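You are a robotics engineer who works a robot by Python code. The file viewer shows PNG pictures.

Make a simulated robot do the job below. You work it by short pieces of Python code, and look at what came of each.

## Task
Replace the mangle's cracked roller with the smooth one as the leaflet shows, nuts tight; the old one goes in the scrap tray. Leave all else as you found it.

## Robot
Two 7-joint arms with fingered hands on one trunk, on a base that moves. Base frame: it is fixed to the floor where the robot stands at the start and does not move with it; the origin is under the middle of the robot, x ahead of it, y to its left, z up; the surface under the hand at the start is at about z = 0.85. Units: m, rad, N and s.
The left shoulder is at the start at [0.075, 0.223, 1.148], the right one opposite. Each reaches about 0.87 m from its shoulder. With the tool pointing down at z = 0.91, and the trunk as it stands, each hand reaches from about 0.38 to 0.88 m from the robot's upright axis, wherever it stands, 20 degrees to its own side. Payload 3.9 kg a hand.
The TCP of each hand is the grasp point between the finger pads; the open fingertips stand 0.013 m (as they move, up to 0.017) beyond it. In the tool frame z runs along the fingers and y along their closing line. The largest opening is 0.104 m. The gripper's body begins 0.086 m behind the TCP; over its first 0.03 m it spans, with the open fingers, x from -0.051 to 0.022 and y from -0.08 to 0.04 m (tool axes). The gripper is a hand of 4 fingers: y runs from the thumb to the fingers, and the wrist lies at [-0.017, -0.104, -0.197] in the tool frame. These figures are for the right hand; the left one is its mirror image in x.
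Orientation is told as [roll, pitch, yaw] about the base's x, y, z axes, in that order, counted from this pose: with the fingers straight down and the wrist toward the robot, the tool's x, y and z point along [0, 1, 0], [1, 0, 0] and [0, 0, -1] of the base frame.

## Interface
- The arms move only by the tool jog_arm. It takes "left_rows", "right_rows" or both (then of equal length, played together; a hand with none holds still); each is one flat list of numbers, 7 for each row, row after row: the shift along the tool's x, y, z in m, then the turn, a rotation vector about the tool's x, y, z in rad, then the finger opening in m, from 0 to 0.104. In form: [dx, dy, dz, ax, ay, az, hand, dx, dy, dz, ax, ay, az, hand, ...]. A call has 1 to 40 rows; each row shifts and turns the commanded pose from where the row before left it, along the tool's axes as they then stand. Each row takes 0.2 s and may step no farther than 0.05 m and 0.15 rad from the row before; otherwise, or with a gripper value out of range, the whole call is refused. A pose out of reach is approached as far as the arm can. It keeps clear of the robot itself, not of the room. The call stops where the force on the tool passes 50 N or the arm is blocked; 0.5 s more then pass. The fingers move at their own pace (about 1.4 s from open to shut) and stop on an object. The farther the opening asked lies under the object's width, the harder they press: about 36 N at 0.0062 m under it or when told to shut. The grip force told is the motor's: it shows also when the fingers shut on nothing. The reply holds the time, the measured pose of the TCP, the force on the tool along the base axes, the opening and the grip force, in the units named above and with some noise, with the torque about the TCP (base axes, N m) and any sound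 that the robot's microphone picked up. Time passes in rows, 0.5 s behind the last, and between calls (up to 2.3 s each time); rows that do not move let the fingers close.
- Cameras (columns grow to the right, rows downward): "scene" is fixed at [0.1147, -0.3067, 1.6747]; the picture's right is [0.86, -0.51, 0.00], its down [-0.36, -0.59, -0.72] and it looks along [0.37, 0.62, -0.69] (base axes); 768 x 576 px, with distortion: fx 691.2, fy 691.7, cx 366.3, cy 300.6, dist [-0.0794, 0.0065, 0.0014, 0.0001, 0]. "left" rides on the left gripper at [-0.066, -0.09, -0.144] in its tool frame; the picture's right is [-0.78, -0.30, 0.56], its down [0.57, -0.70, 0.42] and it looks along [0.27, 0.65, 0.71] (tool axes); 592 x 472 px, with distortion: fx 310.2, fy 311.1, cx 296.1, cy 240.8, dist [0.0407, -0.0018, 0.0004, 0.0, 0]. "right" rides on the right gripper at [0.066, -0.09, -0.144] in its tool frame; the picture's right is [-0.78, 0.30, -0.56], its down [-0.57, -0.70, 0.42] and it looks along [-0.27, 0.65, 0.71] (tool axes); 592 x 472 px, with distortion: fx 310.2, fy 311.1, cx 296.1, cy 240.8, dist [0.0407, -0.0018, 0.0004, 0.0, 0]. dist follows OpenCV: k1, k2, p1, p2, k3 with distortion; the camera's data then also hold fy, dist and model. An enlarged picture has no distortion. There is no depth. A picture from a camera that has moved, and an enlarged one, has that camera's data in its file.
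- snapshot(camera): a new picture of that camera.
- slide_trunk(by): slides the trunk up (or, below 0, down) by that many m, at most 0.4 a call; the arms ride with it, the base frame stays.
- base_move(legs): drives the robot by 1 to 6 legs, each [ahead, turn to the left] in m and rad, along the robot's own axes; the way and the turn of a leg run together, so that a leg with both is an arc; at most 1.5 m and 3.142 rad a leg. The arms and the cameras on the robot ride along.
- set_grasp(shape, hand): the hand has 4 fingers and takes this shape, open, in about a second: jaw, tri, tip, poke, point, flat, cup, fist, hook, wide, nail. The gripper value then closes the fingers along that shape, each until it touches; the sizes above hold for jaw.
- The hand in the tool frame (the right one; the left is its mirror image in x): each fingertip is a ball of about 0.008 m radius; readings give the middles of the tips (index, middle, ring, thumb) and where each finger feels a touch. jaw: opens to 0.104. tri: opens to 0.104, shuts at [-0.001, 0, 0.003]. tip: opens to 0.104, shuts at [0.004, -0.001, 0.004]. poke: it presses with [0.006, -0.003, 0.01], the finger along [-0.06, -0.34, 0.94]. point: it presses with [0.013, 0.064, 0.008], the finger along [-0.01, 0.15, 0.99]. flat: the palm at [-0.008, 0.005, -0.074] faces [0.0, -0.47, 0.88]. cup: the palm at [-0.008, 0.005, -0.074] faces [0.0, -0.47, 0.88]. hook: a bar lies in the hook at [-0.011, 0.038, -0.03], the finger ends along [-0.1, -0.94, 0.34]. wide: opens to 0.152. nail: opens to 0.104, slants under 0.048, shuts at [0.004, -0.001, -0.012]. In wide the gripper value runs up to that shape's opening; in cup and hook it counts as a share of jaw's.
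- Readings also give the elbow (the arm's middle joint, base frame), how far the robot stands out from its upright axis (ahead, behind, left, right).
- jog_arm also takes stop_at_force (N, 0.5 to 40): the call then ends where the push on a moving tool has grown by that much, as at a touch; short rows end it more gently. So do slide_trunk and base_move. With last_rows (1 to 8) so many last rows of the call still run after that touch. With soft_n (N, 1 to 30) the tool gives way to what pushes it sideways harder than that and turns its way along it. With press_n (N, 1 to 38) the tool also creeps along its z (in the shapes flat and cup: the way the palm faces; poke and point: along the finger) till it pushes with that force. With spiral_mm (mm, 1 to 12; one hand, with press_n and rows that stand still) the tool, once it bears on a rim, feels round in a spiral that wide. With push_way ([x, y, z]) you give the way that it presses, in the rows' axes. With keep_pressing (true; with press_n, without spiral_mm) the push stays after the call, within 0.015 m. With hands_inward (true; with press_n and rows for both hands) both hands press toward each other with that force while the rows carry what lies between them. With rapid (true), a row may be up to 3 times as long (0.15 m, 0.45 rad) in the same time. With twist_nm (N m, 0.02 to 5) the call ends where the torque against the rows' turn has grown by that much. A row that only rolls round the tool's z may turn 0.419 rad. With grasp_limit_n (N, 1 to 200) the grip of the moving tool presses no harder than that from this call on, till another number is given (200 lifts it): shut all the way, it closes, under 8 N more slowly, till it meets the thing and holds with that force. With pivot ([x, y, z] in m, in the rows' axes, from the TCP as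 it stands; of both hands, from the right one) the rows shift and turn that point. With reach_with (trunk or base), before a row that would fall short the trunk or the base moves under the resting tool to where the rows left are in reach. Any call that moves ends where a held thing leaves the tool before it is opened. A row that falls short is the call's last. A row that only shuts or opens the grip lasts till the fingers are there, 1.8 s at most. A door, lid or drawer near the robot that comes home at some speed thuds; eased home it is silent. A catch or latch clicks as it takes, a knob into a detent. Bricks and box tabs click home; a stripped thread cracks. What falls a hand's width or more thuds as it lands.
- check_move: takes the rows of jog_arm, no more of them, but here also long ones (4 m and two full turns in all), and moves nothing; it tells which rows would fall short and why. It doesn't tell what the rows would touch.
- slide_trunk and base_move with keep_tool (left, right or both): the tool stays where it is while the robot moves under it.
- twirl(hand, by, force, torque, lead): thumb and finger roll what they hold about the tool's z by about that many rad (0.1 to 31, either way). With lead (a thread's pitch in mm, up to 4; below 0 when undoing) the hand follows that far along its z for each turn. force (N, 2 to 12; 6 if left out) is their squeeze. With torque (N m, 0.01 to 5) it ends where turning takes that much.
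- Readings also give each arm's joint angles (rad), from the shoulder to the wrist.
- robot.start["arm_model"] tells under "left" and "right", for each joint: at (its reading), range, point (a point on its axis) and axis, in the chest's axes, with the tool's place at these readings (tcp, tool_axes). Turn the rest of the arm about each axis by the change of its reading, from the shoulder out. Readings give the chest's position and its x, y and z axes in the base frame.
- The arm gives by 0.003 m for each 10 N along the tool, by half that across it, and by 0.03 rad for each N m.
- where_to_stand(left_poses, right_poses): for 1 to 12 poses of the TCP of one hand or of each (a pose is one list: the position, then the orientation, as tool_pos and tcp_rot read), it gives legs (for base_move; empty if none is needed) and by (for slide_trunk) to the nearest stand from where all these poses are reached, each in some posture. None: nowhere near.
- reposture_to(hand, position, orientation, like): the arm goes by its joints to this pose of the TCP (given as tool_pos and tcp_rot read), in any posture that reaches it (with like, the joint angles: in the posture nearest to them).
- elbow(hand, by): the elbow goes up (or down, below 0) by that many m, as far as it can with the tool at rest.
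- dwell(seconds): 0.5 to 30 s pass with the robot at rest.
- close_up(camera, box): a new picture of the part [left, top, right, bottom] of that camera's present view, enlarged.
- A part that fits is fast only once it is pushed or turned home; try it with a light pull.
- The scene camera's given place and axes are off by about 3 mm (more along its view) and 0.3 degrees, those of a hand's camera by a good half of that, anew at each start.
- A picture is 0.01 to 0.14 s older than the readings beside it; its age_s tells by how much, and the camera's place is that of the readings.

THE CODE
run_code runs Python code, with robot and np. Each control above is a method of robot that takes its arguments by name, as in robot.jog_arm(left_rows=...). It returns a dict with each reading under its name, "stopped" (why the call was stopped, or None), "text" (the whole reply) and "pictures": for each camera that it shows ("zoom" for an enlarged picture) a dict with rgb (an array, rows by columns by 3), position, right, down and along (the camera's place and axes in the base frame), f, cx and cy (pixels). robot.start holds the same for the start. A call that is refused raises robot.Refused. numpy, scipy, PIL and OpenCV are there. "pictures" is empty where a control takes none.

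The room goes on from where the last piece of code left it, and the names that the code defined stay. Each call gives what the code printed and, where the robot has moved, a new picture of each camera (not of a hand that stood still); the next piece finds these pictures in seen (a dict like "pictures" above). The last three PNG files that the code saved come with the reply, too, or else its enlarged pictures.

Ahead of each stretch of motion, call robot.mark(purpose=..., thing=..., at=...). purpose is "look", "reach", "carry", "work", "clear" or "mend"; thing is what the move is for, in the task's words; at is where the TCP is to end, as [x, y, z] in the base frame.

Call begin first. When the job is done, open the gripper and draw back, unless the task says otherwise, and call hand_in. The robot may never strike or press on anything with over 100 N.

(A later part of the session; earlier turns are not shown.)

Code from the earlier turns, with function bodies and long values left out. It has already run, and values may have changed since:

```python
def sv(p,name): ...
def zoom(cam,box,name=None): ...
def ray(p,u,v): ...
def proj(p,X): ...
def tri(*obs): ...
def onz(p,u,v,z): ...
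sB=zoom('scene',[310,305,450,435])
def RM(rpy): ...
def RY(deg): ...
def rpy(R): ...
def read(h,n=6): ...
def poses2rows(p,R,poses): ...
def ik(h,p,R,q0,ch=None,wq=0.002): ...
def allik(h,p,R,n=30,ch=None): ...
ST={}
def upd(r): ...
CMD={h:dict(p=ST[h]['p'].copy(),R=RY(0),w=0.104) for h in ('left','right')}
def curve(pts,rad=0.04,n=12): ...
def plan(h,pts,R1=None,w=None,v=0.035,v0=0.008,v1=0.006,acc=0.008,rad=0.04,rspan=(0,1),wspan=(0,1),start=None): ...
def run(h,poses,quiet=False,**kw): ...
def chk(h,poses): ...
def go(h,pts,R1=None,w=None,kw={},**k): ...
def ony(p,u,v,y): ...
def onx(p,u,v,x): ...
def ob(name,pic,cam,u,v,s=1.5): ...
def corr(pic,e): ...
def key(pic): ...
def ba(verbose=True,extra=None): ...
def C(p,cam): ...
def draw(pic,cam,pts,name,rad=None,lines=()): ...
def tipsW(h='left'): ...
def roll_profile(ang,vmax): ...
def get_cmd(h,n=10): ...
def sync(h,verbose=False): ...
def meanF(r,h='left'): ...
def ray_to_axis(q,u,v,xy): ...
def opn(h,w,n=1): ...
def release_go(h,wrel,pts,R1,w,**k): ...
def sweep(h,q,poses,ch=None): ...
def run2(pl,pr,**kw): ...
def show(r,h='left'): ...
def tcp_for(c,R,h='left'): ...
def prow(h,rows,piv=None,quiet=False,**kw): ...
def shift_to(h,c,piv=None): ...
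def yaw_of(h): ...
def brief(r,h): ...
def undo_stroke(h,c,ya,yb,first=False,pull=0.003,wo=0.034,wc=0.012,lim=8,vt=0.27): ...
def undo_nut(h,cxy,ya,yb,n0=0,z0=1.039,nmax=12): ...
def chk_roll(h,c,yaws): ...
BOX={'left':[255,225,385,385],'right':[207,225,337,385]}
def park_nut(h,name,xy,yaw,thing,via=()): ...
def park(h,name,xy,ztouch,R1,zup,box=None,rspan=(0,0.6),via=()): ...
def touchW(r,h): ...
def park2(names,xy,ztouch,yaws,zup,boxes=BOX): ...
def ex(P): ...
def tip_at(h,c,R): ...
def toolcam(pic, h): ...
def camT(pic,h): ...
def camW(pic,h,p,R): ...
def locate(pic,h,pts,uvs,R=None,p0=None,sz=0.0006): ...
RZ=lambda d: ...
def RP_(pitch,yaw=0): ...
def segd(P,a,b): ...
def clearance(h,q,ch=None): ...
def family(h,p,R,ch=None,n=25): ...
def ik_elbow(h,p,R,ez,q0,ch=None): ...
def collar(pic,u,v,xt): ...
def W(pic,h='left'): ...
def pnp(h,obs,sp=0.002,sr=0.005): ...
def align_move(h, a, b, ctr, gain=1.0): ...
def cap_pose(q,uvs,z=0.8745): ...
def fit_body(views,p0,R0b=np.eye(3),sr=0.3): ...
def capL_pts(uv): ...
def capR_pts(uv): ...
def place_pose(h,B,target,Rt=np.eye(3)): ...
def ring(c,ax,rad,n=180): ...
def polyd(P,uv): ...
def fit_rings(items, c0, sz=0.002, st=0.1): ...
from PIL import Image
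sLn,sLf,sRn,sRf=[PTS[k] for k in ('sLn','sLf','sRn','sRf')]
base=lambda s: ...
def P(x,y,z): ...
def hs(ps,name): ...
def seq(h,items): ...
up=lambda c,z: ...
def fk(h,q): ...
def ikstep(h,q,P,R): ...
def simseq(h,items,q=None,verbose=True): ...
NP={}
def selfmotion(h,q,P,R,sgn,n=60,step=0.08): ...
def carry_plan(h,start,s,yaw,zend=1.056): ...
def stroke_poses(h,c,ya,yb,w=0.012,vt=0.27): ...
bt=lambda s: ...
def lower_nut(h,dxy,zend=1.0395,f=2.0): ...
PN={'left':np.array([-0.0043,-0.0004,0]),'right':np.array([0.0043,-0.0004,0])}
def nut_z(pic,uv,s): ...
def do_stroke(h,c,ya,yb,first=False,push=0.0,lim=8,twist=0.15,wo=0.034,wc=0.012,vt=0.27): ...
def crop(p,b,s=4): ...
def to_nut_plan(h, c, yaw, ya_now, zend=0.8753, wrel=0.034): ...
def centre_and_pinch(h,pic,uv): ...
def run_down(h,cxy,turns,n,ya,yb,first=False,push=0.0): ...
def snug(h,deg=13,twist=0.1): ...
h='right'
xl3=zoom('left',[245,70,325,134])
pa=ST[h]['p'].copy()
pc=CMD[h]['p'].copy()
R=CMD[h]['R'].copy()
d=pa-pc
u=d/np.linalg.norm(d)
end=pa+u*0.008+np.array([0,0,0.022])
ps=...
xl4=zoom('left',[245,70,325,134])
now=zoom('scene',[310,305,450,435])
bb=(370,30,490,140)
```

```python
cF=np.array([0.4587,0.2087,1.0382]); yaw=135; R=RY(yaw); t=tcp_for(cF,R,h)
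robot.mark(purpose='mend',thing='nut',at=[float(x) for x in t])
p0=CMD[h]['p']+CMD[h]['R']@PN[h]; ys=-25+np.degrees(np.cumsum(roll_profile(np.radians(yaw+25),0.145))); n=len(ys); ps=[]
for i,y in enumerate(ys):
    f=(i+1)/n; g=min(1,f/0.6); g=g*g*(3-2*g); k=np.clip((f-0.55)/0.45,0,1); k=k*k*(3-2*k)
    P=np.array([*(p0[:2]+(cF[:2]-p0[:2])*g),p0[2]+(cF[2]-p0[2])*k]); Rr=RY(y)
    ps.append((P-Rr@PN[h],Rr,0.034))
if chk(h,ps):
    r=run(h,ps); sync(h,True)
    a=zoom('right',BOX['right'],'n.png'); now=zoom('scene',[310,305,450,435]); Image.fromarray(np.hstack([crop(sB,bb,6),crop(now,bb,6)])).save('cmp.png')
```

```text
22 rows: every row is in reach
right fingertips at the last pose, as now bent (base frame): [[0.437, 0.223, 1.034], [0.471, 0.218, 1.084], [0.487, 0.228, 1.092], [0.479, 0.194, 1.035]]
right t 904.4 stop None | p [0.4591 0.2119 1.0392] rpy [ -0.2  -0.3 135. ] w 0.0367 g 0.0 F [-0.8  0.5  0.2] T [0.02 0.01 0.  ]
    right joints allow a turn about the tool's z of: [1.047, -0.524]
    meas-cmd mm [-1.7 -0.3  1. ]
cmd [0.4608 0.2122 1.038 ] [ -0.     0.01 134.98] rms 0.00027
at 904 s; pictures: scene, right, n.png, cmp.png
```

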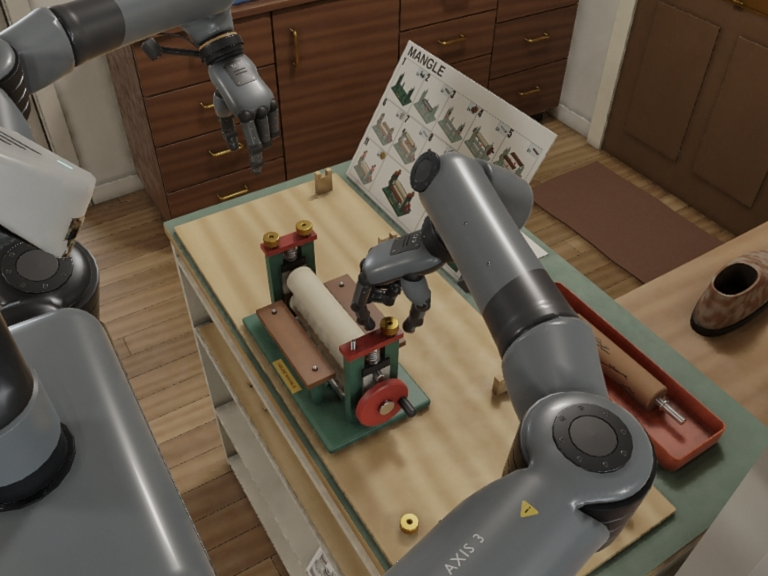

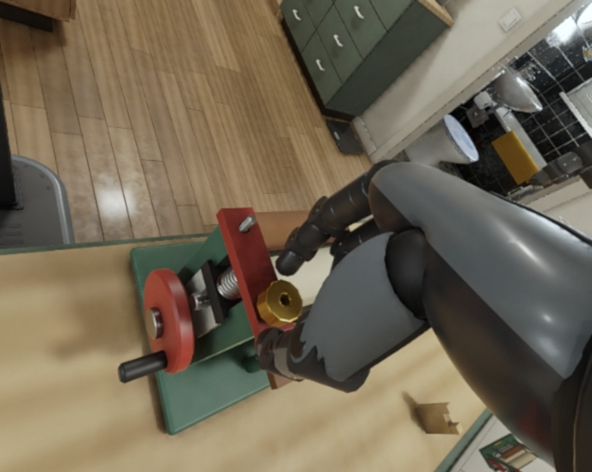

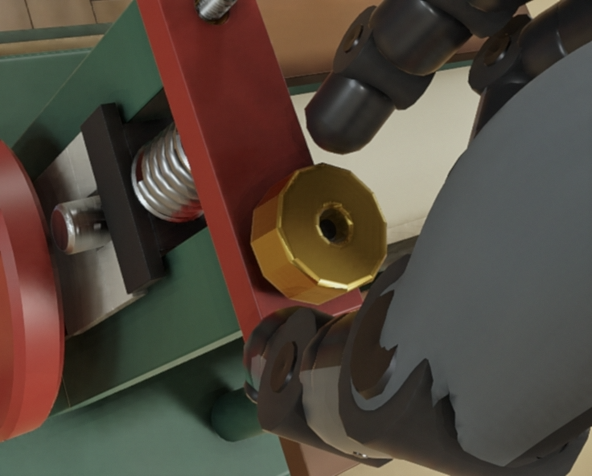

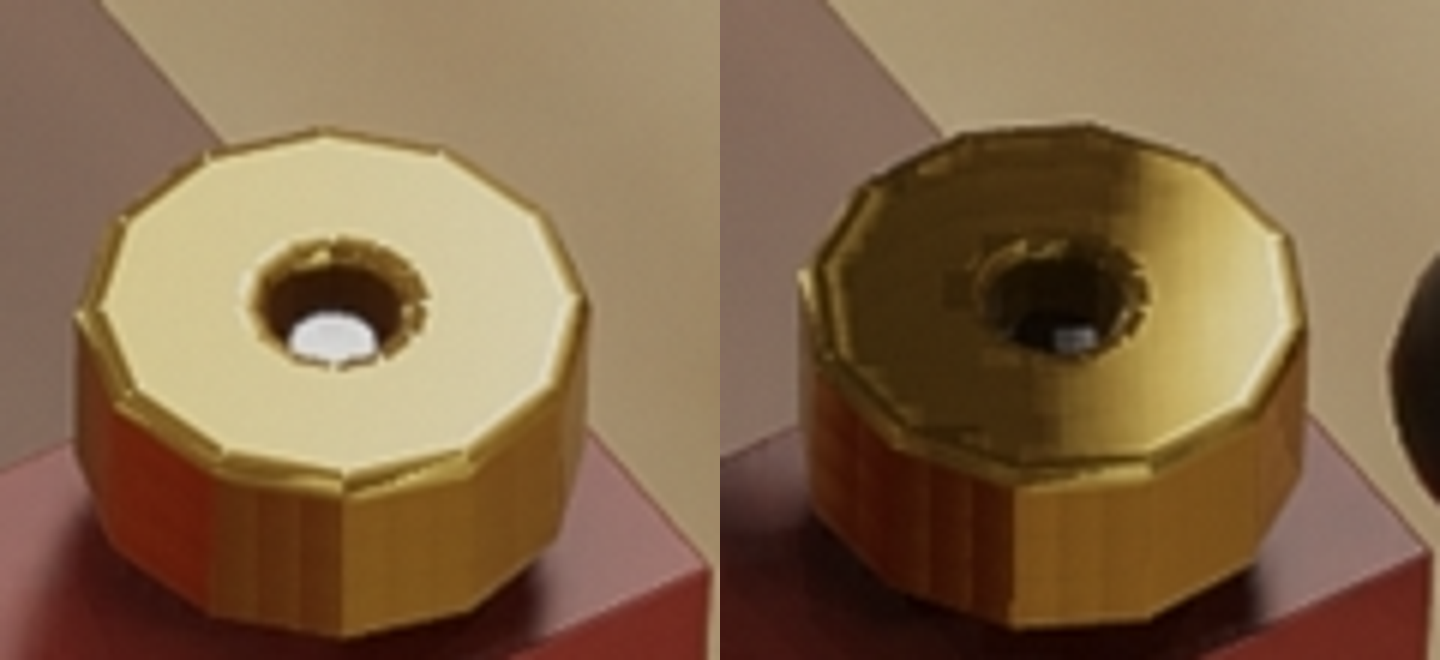

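```python
robot.mark(purpose='work',thing='nut',at=[float(x) for x in CMD[h]['p']])
def firm(h,deg,lim=26,twist=0.2,step=0.05,close=True):
    n=int(np.ceil(np.radians(deg)/step)); rows=([[0,0,0,0,0,0,0.012]] if close else [])+[[0,0,0,0,0,np.radians(deg)/n,0.012]]*n+[[0,0,0,0,0,0,0.012]]*2
    t=robot.check_move(**{h+'_rows':[float(x) for row in rows for x in row]},pivot=[float(x) for x in PN[h]])['text']
    if 'every row is in reach' not in t: print(t); raise RuntimeError('reach')
    r=prow(h,rows,PN[h],quiet=True,grasp_limit_n=lim,twist_nm=twist); sync(h); brief(r,h); print('grip',ST[h]['g']); return r
prev=now
r=firm(h,30)
a=zoom('right',BOX['right'],'n.png'); now=zoom('scene',[310,305,450,435]); Image.fromarray(np.hstack([crop(sB,bb,4),crop(prev,bb,4),crop(now,bb,4)])).save('cmp.png')
```

```text
t 908.2 stopped in row 10 (right hand): the torque grew by the amount asked; the commanded pose is now the measured one F [-2.7 -2.7 -1.4] T [-0.04 -0.01  0.2 ] w 0.0179 pinch [0.455  0.2064 1.0387] yaw 114.0 [[0.0061, 0.0112, 0.0032], None, None, [-0.0014, -0.0119, 0.0021]] []
grip 25.6
at 908 s; pictures: scene, right, n.png, cmp.png
```

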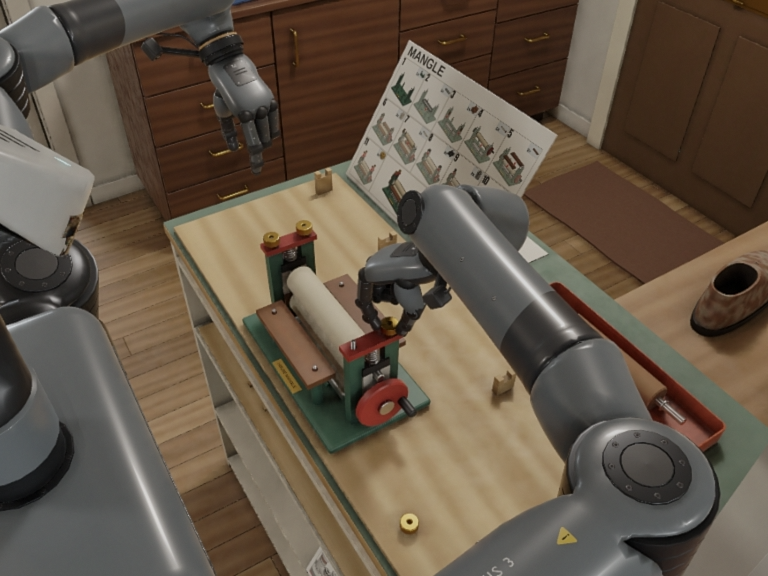

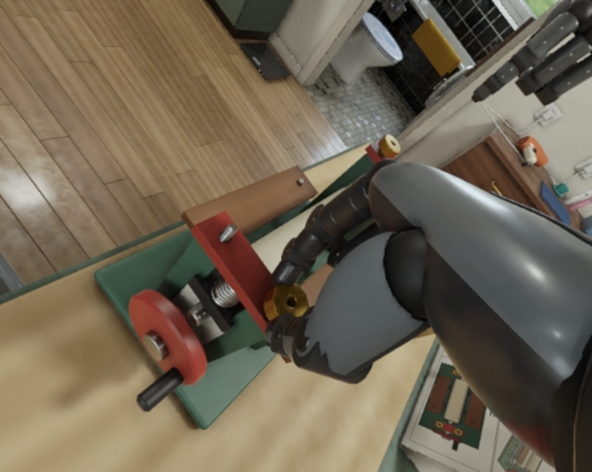

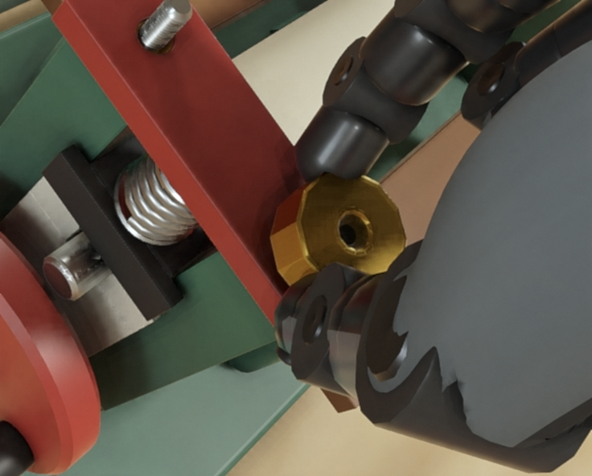

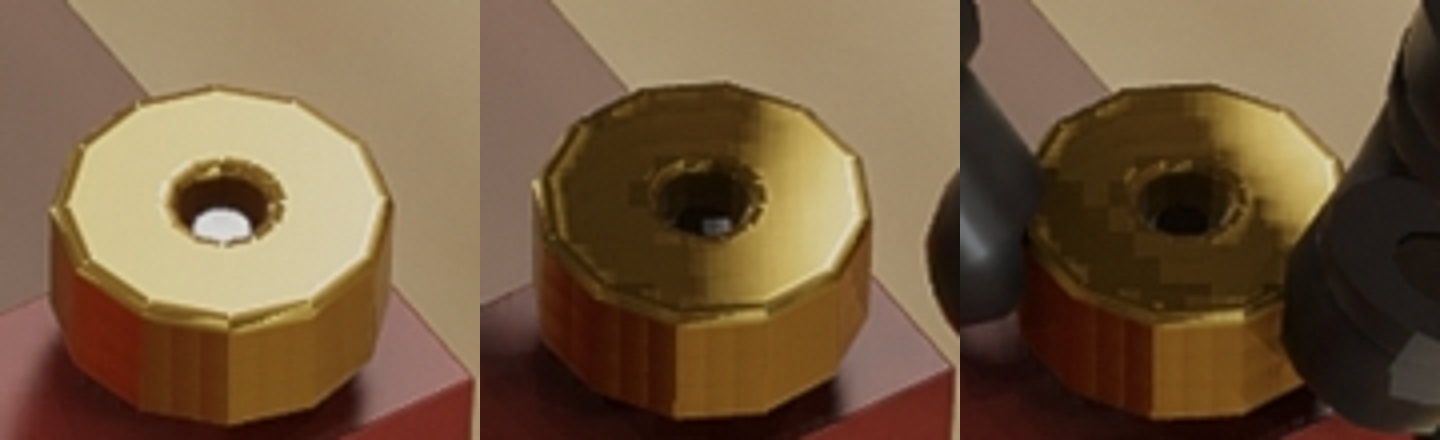

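```python
c=np.array([*NP['Rn'][0][:2],0.8753]); c[0]-=0.0002; c[1]+=0.001
zs2=zoom('scene',[393,490,453,540],'zs.png')
y_now=yaw_of(h); best=None
for yp in (125,115,105,90):
    ps=to_nut_plan(h,c,yp,y_now); st=dict(p=ps[-1][0],R=ps[-1][1],w=0.012); ps1=carry_plan(h,st,sRn,155)
    t=robot.check_move(right_rows=poses2rows(CMD[h]['p'],CMD[h]['R'],(ps+ps1)[:40]))['text'].split('\nright finger')[0][:250]
    print(yp,len(ps),len(ps1),t)
    if best is None and 'every row' in t: best=(yp,ps)
yp,ps=best
robot.mark(purpose='reach',thing='nut',at=[float(x) for x in ps[-1][0]])
r=run(h,ps,grasp_limit_n=8); sync(h,True); print(ST[h]['q'])
a=zoom('right',BOX['right'],'n.png')
now=zoom('scene',[310,305,450,435]); Image.fromarray(np.hstack([crop(sB,bb,6),crop(now,bb,6)])).save('cmp.png')
```

```text
125 20 17 every row is in reach
115 20 17 every row is in reach
105 20 17 every row is in reach
90 20 17 every row is in reach
right t 913.5 stop None | p [0.3843 0.037  0.8761] rpy [  0.2  -0.2 124.8] w 0.0355 g 0.0 F [-0.2  0.7 -0.5] T [-0.01 -0.02 -0.01]
    right joints allow a turn about the tool's z of: [2.618, -2.793]
    meas-cmd mm [-0.3 -0.3  0.8]
cmd [0.3846 0.0372 0.8752] [ -0.01  -0.02 125.  ] rms 0.00028
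[ 1.241  0.777 -1.511  1.962  1.847 -0.855 -0.983]
at 914 s; pictures: scene, right, zs.png, n.png, cmp.png
```

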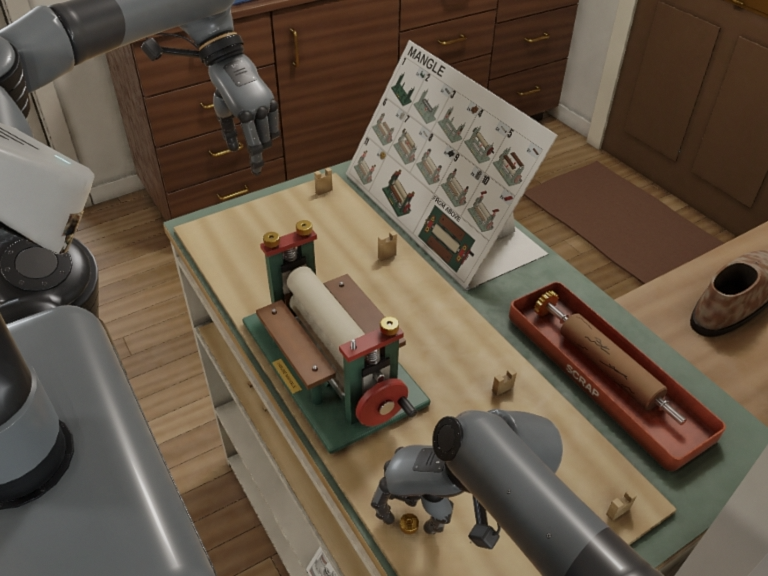

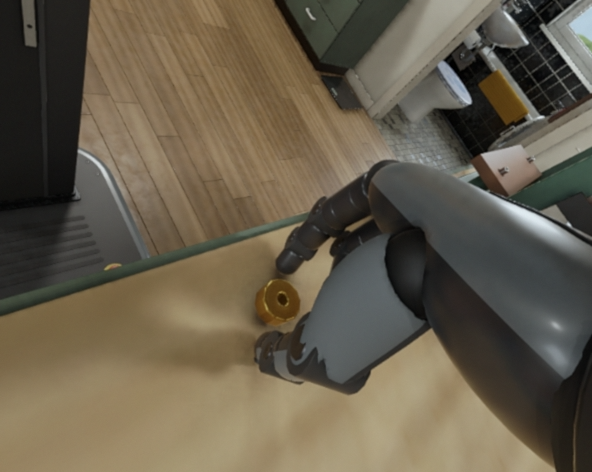

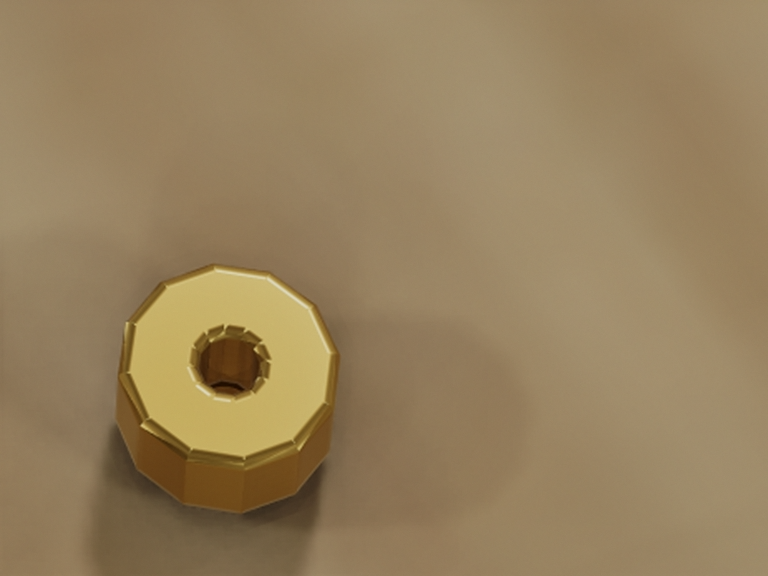

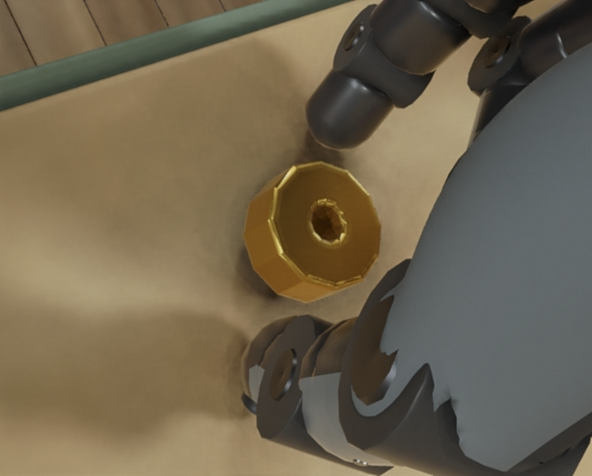

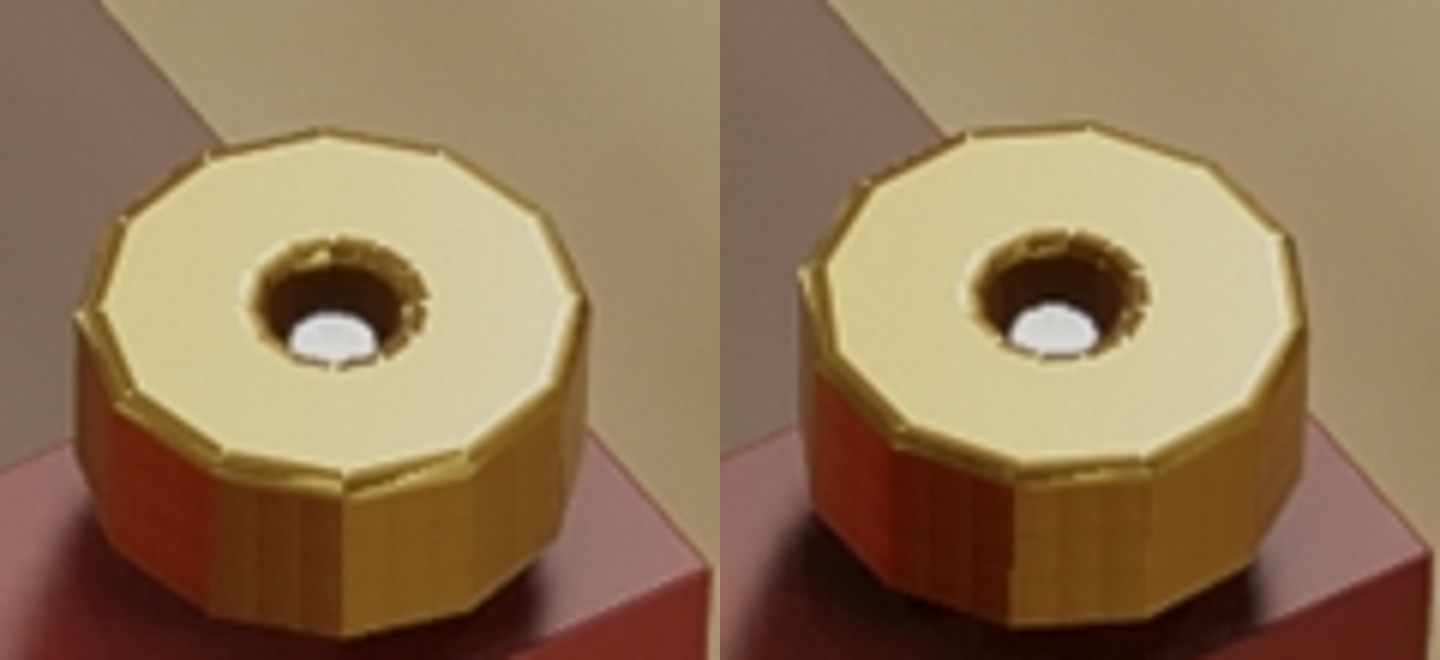

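```python
ps=centre_and_pinch(h,a,(328,221))
robot.mark(purpose='carry',thing='nut',at=[float(x) for x in tcp_for(up(sRn,1.042),RY(155),h)])
r=run(h,ps,grasp_limit_n=8)
a0=zoom('right',BOX['right'])
ps1=carry_plan(h,CMD[h],sRn,155); ps2=stroke_poses(h,up(sRn,1.042),155,-25,vt=0.38); ps3=stroke_poses(h,up(sRn,1.042),-25,155,vt=0.41)
ok=chk(h,ps1+ps2+ps3)
if ok and ST[h]['g']>5 and 0.017<ST[h]['w']<0.027:
    r=run(h,ps1); sync(h,True)
a=zoom('right',BOX['right']); hs([a0,a],'n.png'); sb=zoom('scene',[325,300,405,370],'sb.png'); xl=zoom('left',[255,55,335,119],'xl.png')
```

```text
shift mm [ 1.6 -0.8  0. ]
right t 914.9 stop None | p [0.3837 0.0368 0.8753] rpy [  0.1  -0.2 124.8] w 0.0226 g 7.6 F [-0.1  0.  -0.2] T [-0.01 -0.01 -0.01]
    right_touch: [[0.0062, 0.011, 0.0045], -, -, [0.0006, -0.0125, 0.0033]] | right joints allow a turn about the tool's z of: [2.618, -2.793]
    meas-cmd mm [-0.1  1.2  0.1]
38 rows: every row is in reach
right fingertips at the last pose, as now bent (base frame): [[0.387, 0.213, 1.039], [0.413, 0.222, 1.093], [0.424, 0.238, 1.101], [0.423, 0.206, 1.039]]
right t 918.7 stop None | p [0.4055 0.2117 1.0567] rpy [ -0.1  -0.1 154.8] w 0.0221 g 7.9 F [-0.5 -0.1  0.2] T [-0.03  0.02  0.  ]
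    right_touch: [[0.007, 0.0104, 0.0038], -, -, [0.0026, -0.0129, 0.0036]] | right joints allow a turn about the tool's z of: [1.222, -0.524]
    meas-cmd mm [ 0.6 -1.5  0.7]
cmd [0.4052 0.2132 1.056 ] [ -0.01  -0.02 154.98] rms 0.00026
at 919 s; pictures: scene, right, n.png, sb.png, xl.png
```

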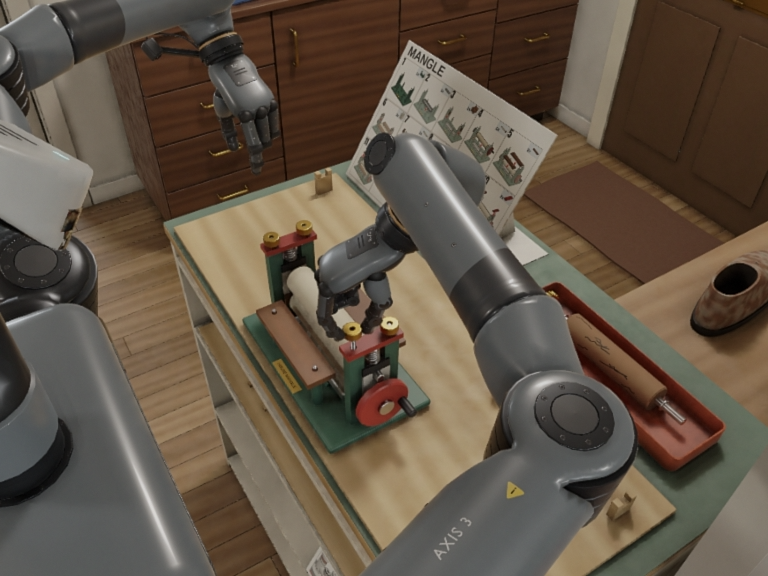

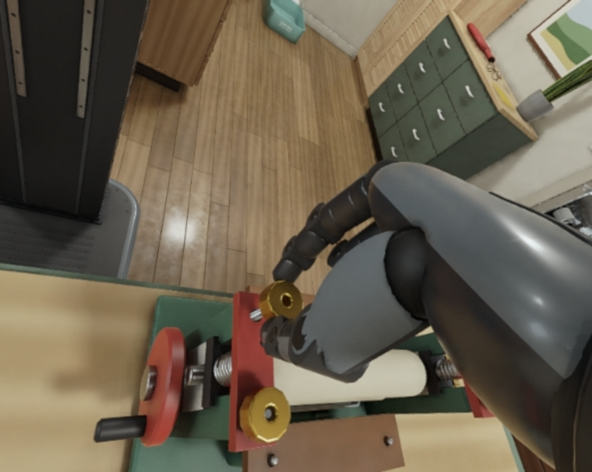

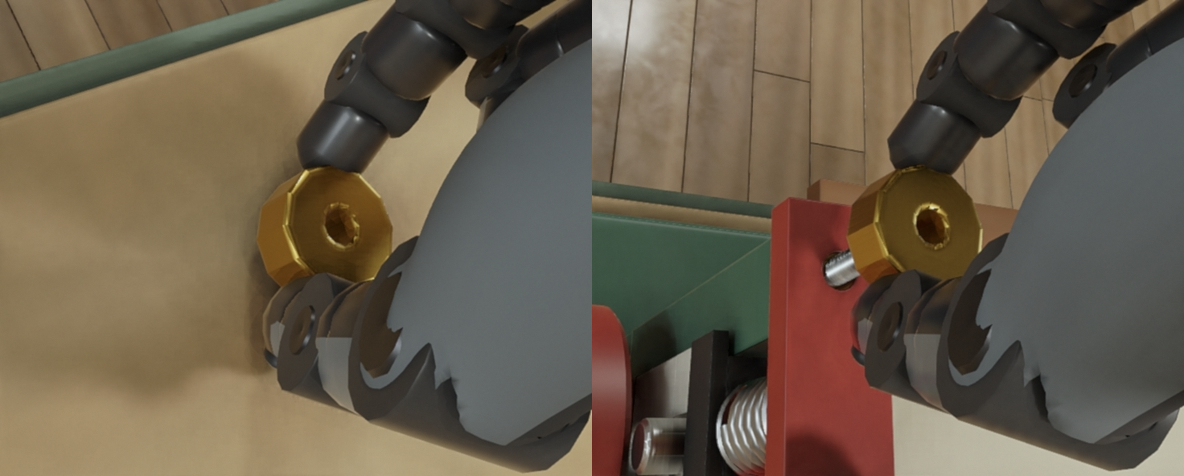

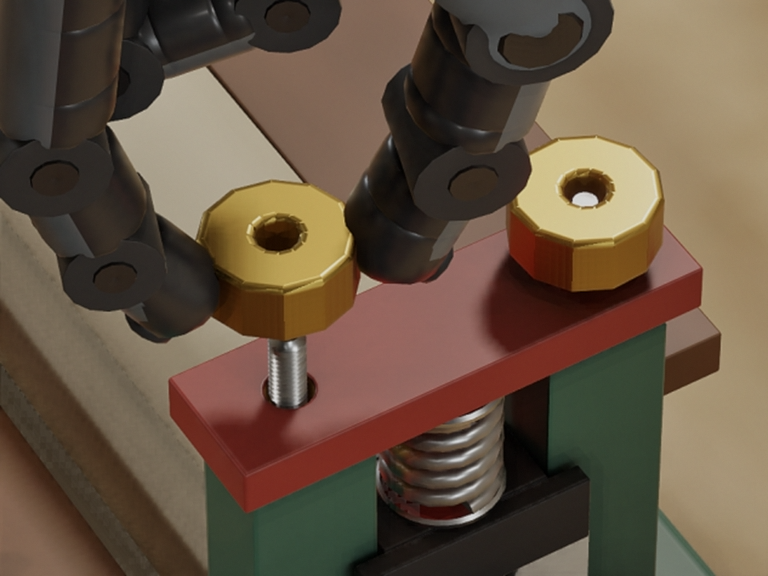

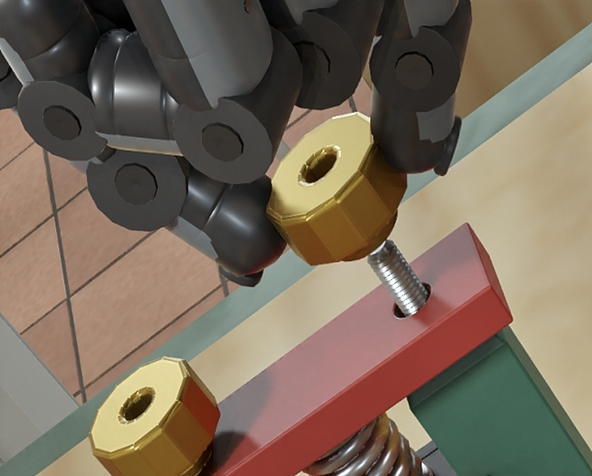

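```python
b=zoom('right',[235,385,305,445])
topF=np.array([sRf[0],sRf[1],1.040])
print(proj(C(sb,'scene'),[topF,bt(sRn)]),proj(W(a,'right'),[bt(sRn)]))
pR,RR=pnp('right',[(a,bt(sRn),(838-592,271))])
pL,RL=pnp('left',[(xl,topF,(137,404)),(xl,sRn,(376,246)),(xl,bt(sRn),(413,302))])
X,e=tri((C(sb,'scene'),277,233),(camW(a,'right',pR,RR),932-592,226),(camW(xl,'left',pL,RL),319,164)); print((X-sRn)*1000,e)
print('hand only',(onz(camW(a,'right',pR,RR),340,226,X[2])-sRn)*1000,'scene only',(onz(C(sb,'scene'),277,233,X[2])-sRn)*1000)
print('far nut by scene',(onz(C(sb,'scene'),586,189,1.040)-topF)*1000)
print('in tool',(RR.T@(X-pR)*1000).round(1))
```

```text
[[585.6237 190.5774]
 [288.3373 395.199 ]] [[246.8201 269.8296]]
pnp d mm [-0.2  0.1  0.1] deg [ 0.  0. -0.] res [ 0. -0.]
pnp d mm [-0.   1.1 -0.4] deg [0.11 0.06 0.02] res [-0.1  0.2 -1.  -0.7  1.2  0.6]
[-0.1735  1.9903 19.8459] [0.0002, 0.0003, 0.0002]
hand only [ 0.0762  1.7516 19.8459] scene only [-0.0552  2.2954 19.8459]
far nut by scene [0.2346 0.2607 0.    ]
in tool [ 2.4 -0.3 -1.1]
at 919 s; pictures: 1607_zoom.png
```

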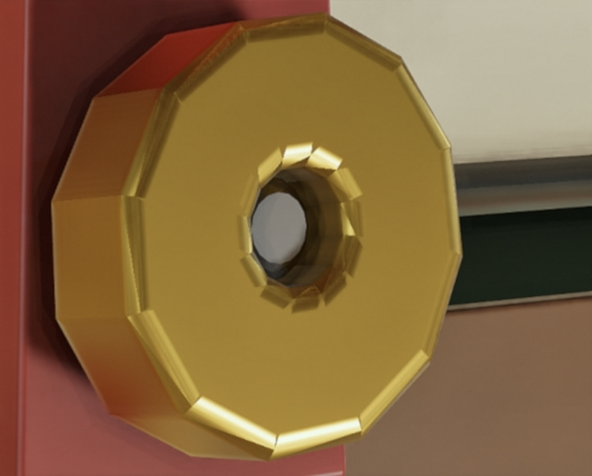

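```python
r=lower_nut('right',(0.0002,-0.0015),zend=1.040,f=2.8)
a=zoom('right',BOX['right'],'n.png'); sb=zoom('scene',[325,300,405,370],'sb.png'); xl0=zoom('left',[255,55,335,119],'xl.png'); print(CMD[h]['p'])
```

```text
right t 921.0 stop None | p [0.4041 0.2114 1.0426] rpy [ -0.1  -0.1 154.8] w 0.022 g 8.0 F [ 0.  -0.3  1.5] T [-0.03 -0.02 -0.02]
    right_touch: [[0.0069, 0.011, 0.0043], -, -, [0.0014, -0.013, 0.0033]] | right joints allow a turn about the tool's z of: [1.222, -0.524]
    meas-cmd mm [-1.3 -0.3  1.1]
[0.4054 0.2117 1.0415]
at 921 s; pictures: scene, right, n.png, sb.png, xl.png
```

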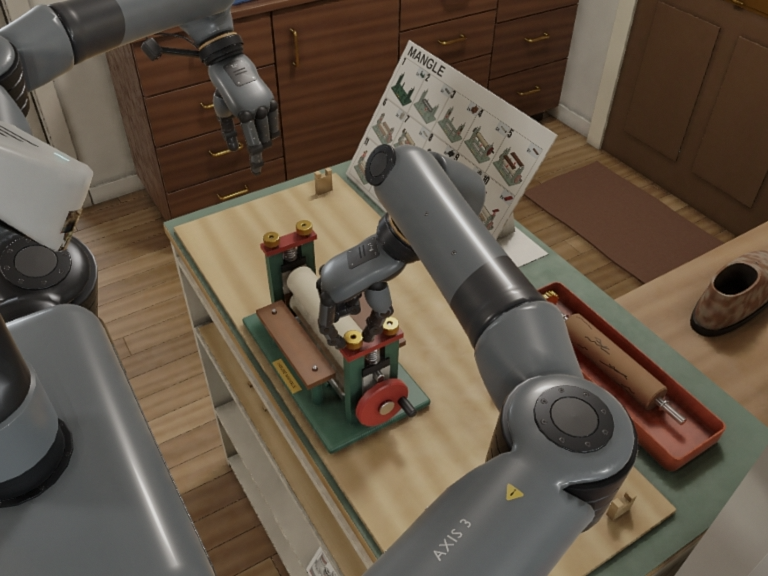

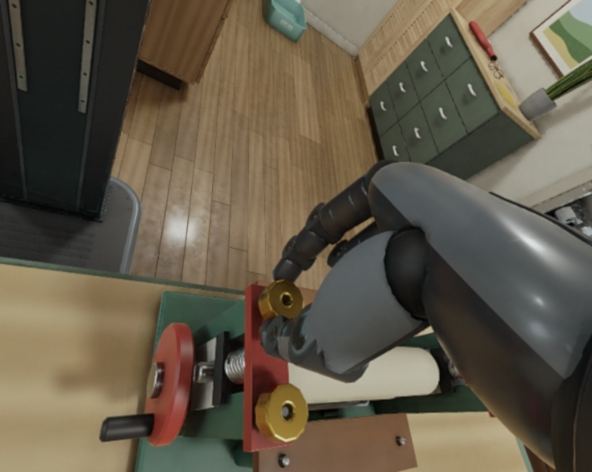

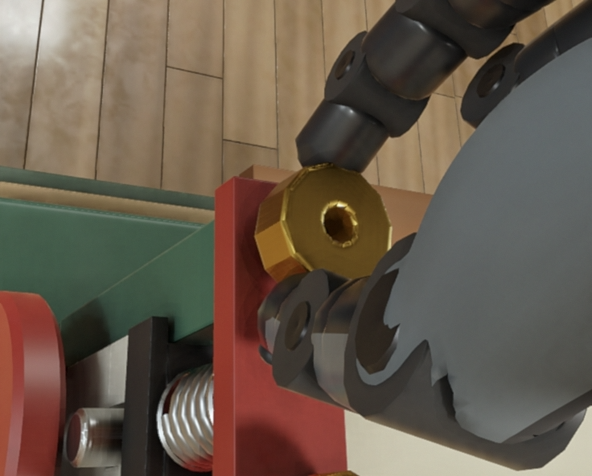

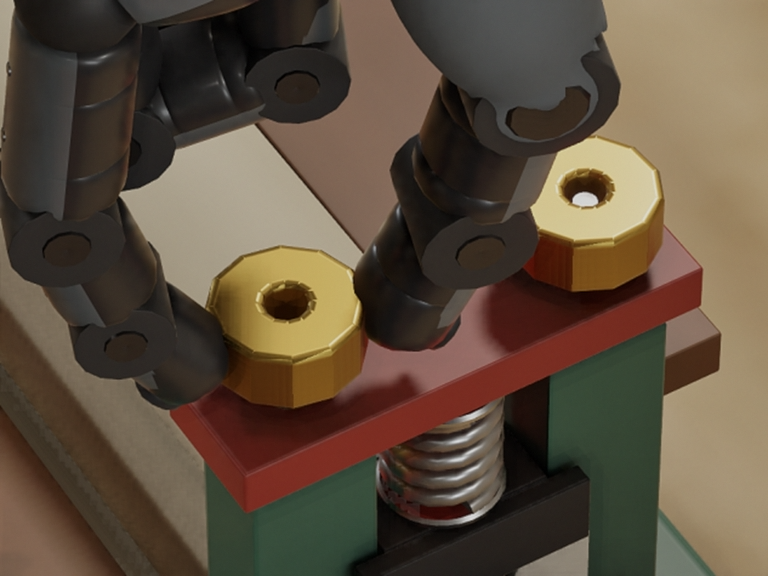

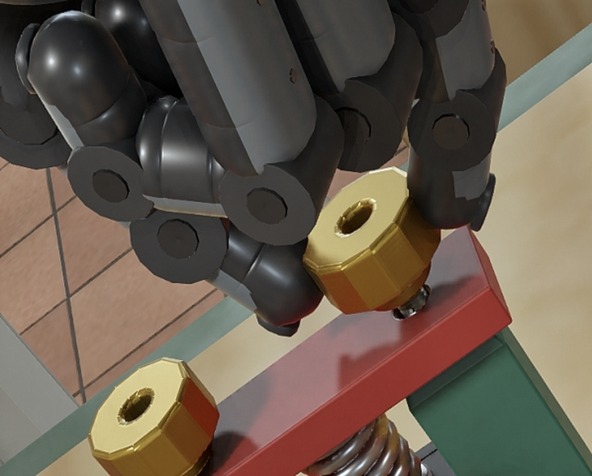

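```python
print(nut_z(sb,(286,301),sRn))
robot.mark(purpose='work',thing='nut',at=[float(x) for x in CMD[h]['p']])
PN['right']=np.array([0.0033,-0.0009,0]); cN=CMD[h]['p']+CMD[h]['R']@PN[h]; print(cN)
turns,r=run_down(h,cN[:2].copy(),0,1,155,-25,first=True)
PN['right']=np.array([0.004,-0.001,0]); cxy=np.array([0.4047,0.2086])
if not r['stopped']: turns,r=run_down(h,cxy,turns,2,155,-25,push=0.0006)
a=zoom('right',BOX['right'],'n.png'); xl2=zoom('left',[255,55,335,119]); hs([xl0,xl2],'xl.png')
```

```text
(np.float64(1.0443), 0.0)
[0.4048 0.2084 1.0415]
t 924.2 None F [-0.15  3.01  0.44] T [-0.01  0.05  0.01] w 0.0216 pinch [0.4039 0.2098 1.0429] yaw -25.0 [[0.0059, 0.0111, 0.0039], None, None, [0.0016, -0.0121, 0.0031]] []
turns 0.5 [0.4048 0.2085]
t 932.3 None F [-0.53  1.06  0.01] T [ 0.01 -0.02  0.04] w 0.0219 pinch [0.4034 0.2089 1.0402] yaw -25.0 [[0.006, 0.0114, 0.0043], None, None, [0.0016, -0.0132, 0.0021]] []
t 940.6 None F [-0.37  1.52  0.31] T [0.02 0.   0.05] w 0.0224 pinch [0.4042 0.2083 1.0397] yaw -25.0 [[0.0065, 0.0105, 0.0029], None, None, [0.0017, -0.0132, 0.0028]] []
turns 1.5 [0.4046 0.2088]
at 941 s; pictures: scene, right, n.png, xl.png
```

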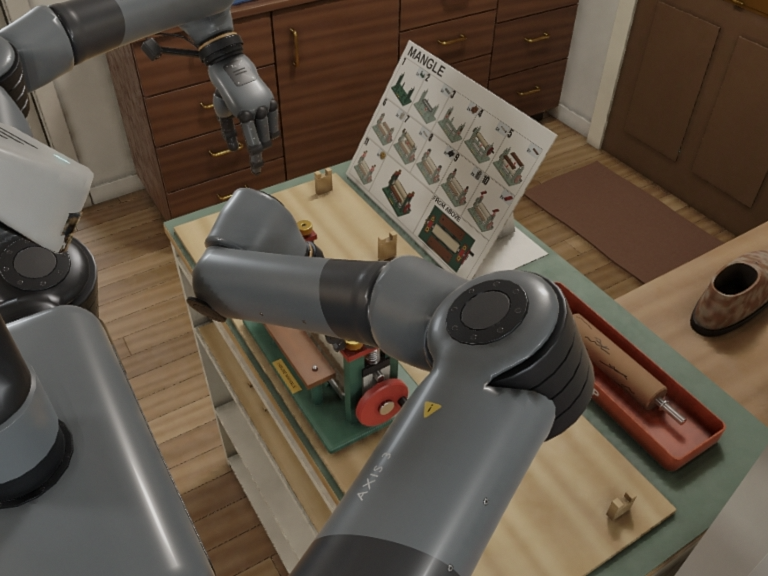

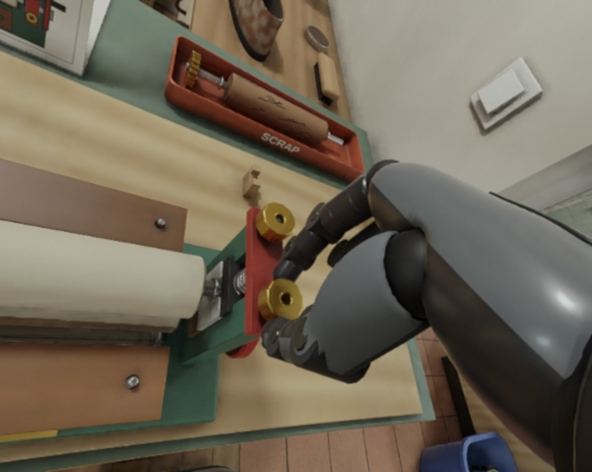

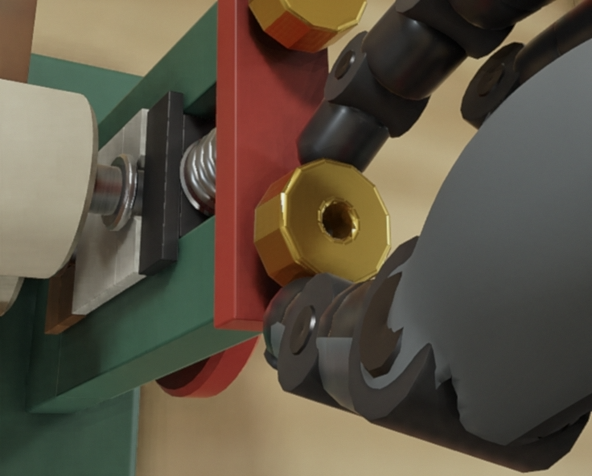

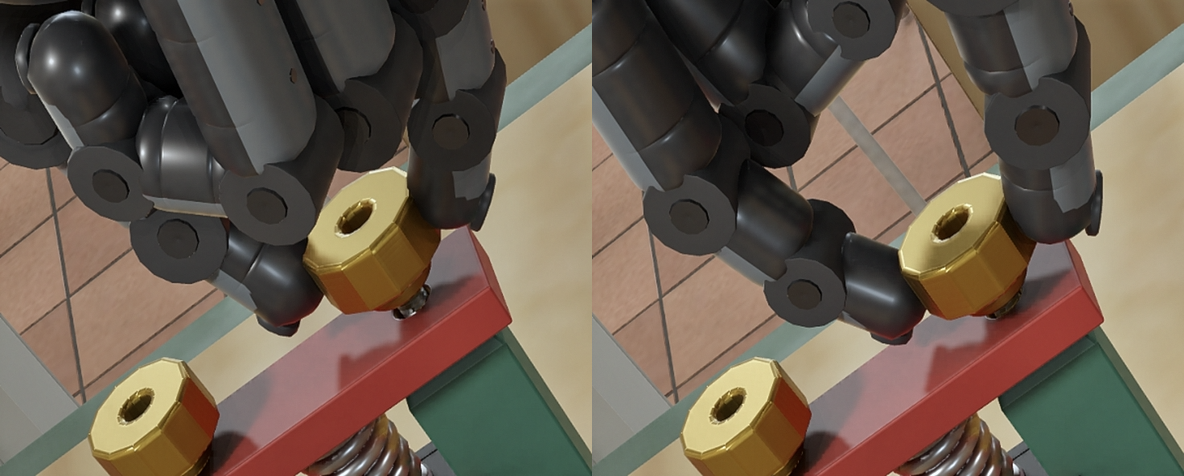

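```python
turns,r=run_down(h,cxy,turns,5,155,-25)
a=zoom('right',BOX['right'],'n.png'); xl3=zoom('left',[255,55,335,119]); hs([xl2,xl3],'xl.png')
```

```text
t 948.8 None F [-1.28 -0.08  0.11] T [-0.03  0.03  0.04] w 0.0243 pinch [0.4049 0.2092 1.0394] yaw -25.0 [[0.0061, 0.0108, 0.0032], None, None, [0.0016, -0.0126, 0.0018]] []
t 957.1 None F [ 1.1   0.63 -0.21] T [0.01 0.02 0.02] w 0.0217 pinch [0.4051 0.2084 1.0387] yaw -25.0 [[0.0069, 0.0104, 0.004], None, None, [-0.0011, -0.0135, 0.0024]] []
t 965.2 None F [-0.09  1.18 -0.19] T [0.01 0.   0.03] w 0.02 pinch [0.4047 0.2095 1.0393] yaw -25.0 [[0.0068, 0.0115, 0.0042], None, None, [0.0012, -0.0125, 0.0025]] []
t 973.6 None F [-0.07  0.87  0.3 ] T [-0.01 -0.01  0.03] w 0.0204 pinch [0.4045 0.2092 1.0389] yaw -25.0 [[0.0071, 0.0115, 0.003], None, None, [0.0021, -0.0121, 0.0037]] []
t 981.9 None F [ 0.47 -0.44  0.01] T [ 0.01 -0.02  0.01] w 0.0211 pinch [0.4042 0.2091 1.0389] yaw -25.0 [[0.0055, 0.0112, 0.0046], None, None, [0.0015, -0.0126, 0.0026]] []
turns 4.0 [0.4047 0.2089]
at 982 s; pictures: scene, n.png, xl.png
```

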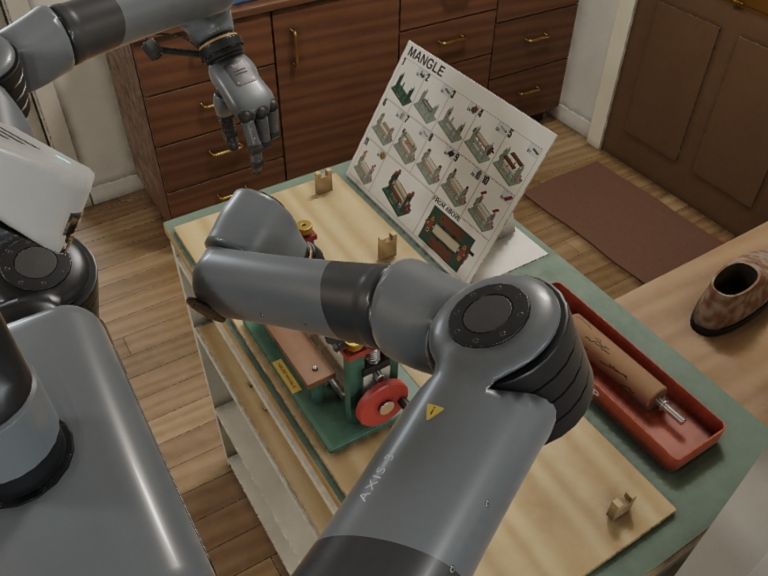

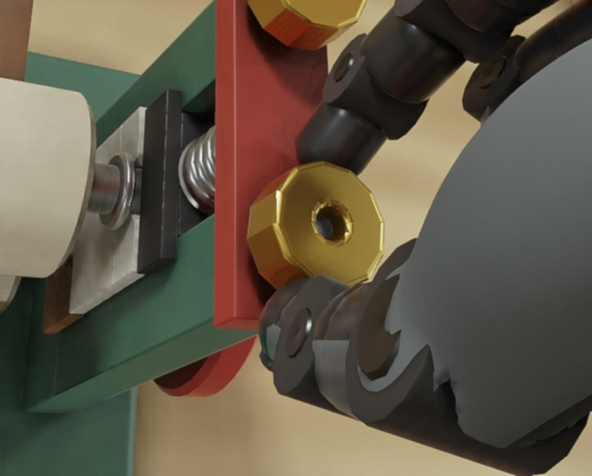

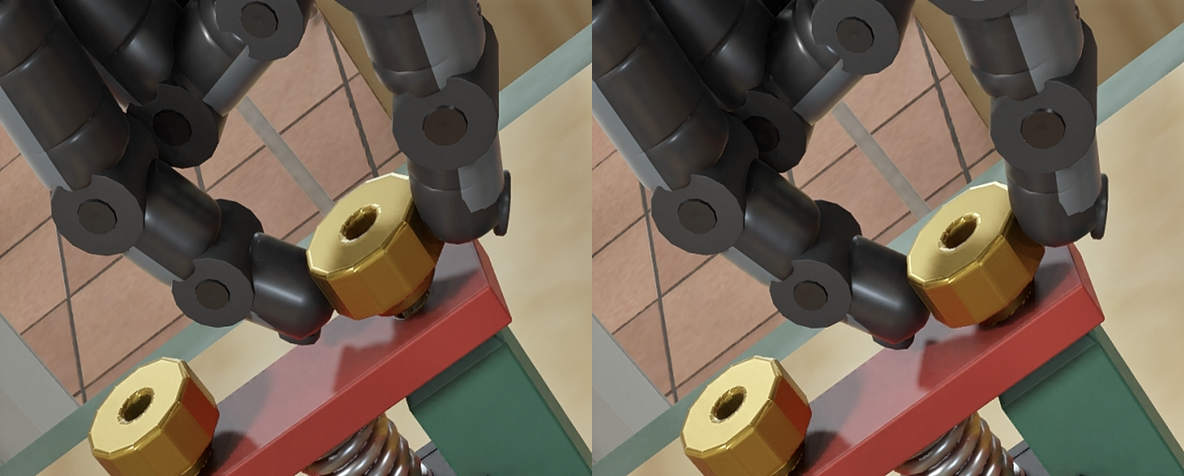

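```python
piv=PN[h]; wo,wc=0.034,0.012
d=np.array(shift_to(h,[*cxy,1.0380],piv)); back=np.radians(((yaw_of(h)-155)%360)-360)
rows=[[0,0,0,0,0,0,wo],list(d)+[0,0,0,wo]]+[[0,0,0,0,0,a_,wo] for a_ in roll_profile(back,0.38)]+[[0,0,0,0,0,0,wc]]
rows+=[[0,0,0,0,0,a_,wc] for a_ in [0.09,0.2,0.27,0.25,0.16]+[0.1]*19]+[[0,0,0,0,0,0,wc]]*2
print(len(rows))
t=robot.check_move(right_rows=[float(x) for row in rows for x in row],pivot=[float(x) for x in piv])['text']; print(t.split('\n')[0])
if 'every row' in t:
    r=prow(h,rows,piv,quiet=True,grasp_limit_n=22,twist_nm=0.13); sync(h); brief(r,h)
    a=zoom('right',BOX['right'],'n.png'); xl4=zoom('left',[255,55,335,119]); hs([xl3,xl4],'xl.png')
    bn=(205,100,325,210); now=zoom('scene',[310,305,450,435]); Image.fromarray(np.hstack([crop(sB,bn,6),crop(now,bn,6)])).save('cmp.png')
```

```text
40
every row is in reach
t 990.4 stopped in row 29 (right hand): the torque grew by the amount asked; the commanded pose is now the measured one F [-1.1  1.6  0.2] T [ 0.01 -0.03  0.12] w 0.0172 pinch [0.4038 0.2097 1.0379] yaw 46.0 [[0.0057, 0.011, 0.0047], None, None, [0.0009, -0.0136, 0.0025]] []
at 990 s; pictures: scene, right, n.png, xl.png, cmp.png
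```

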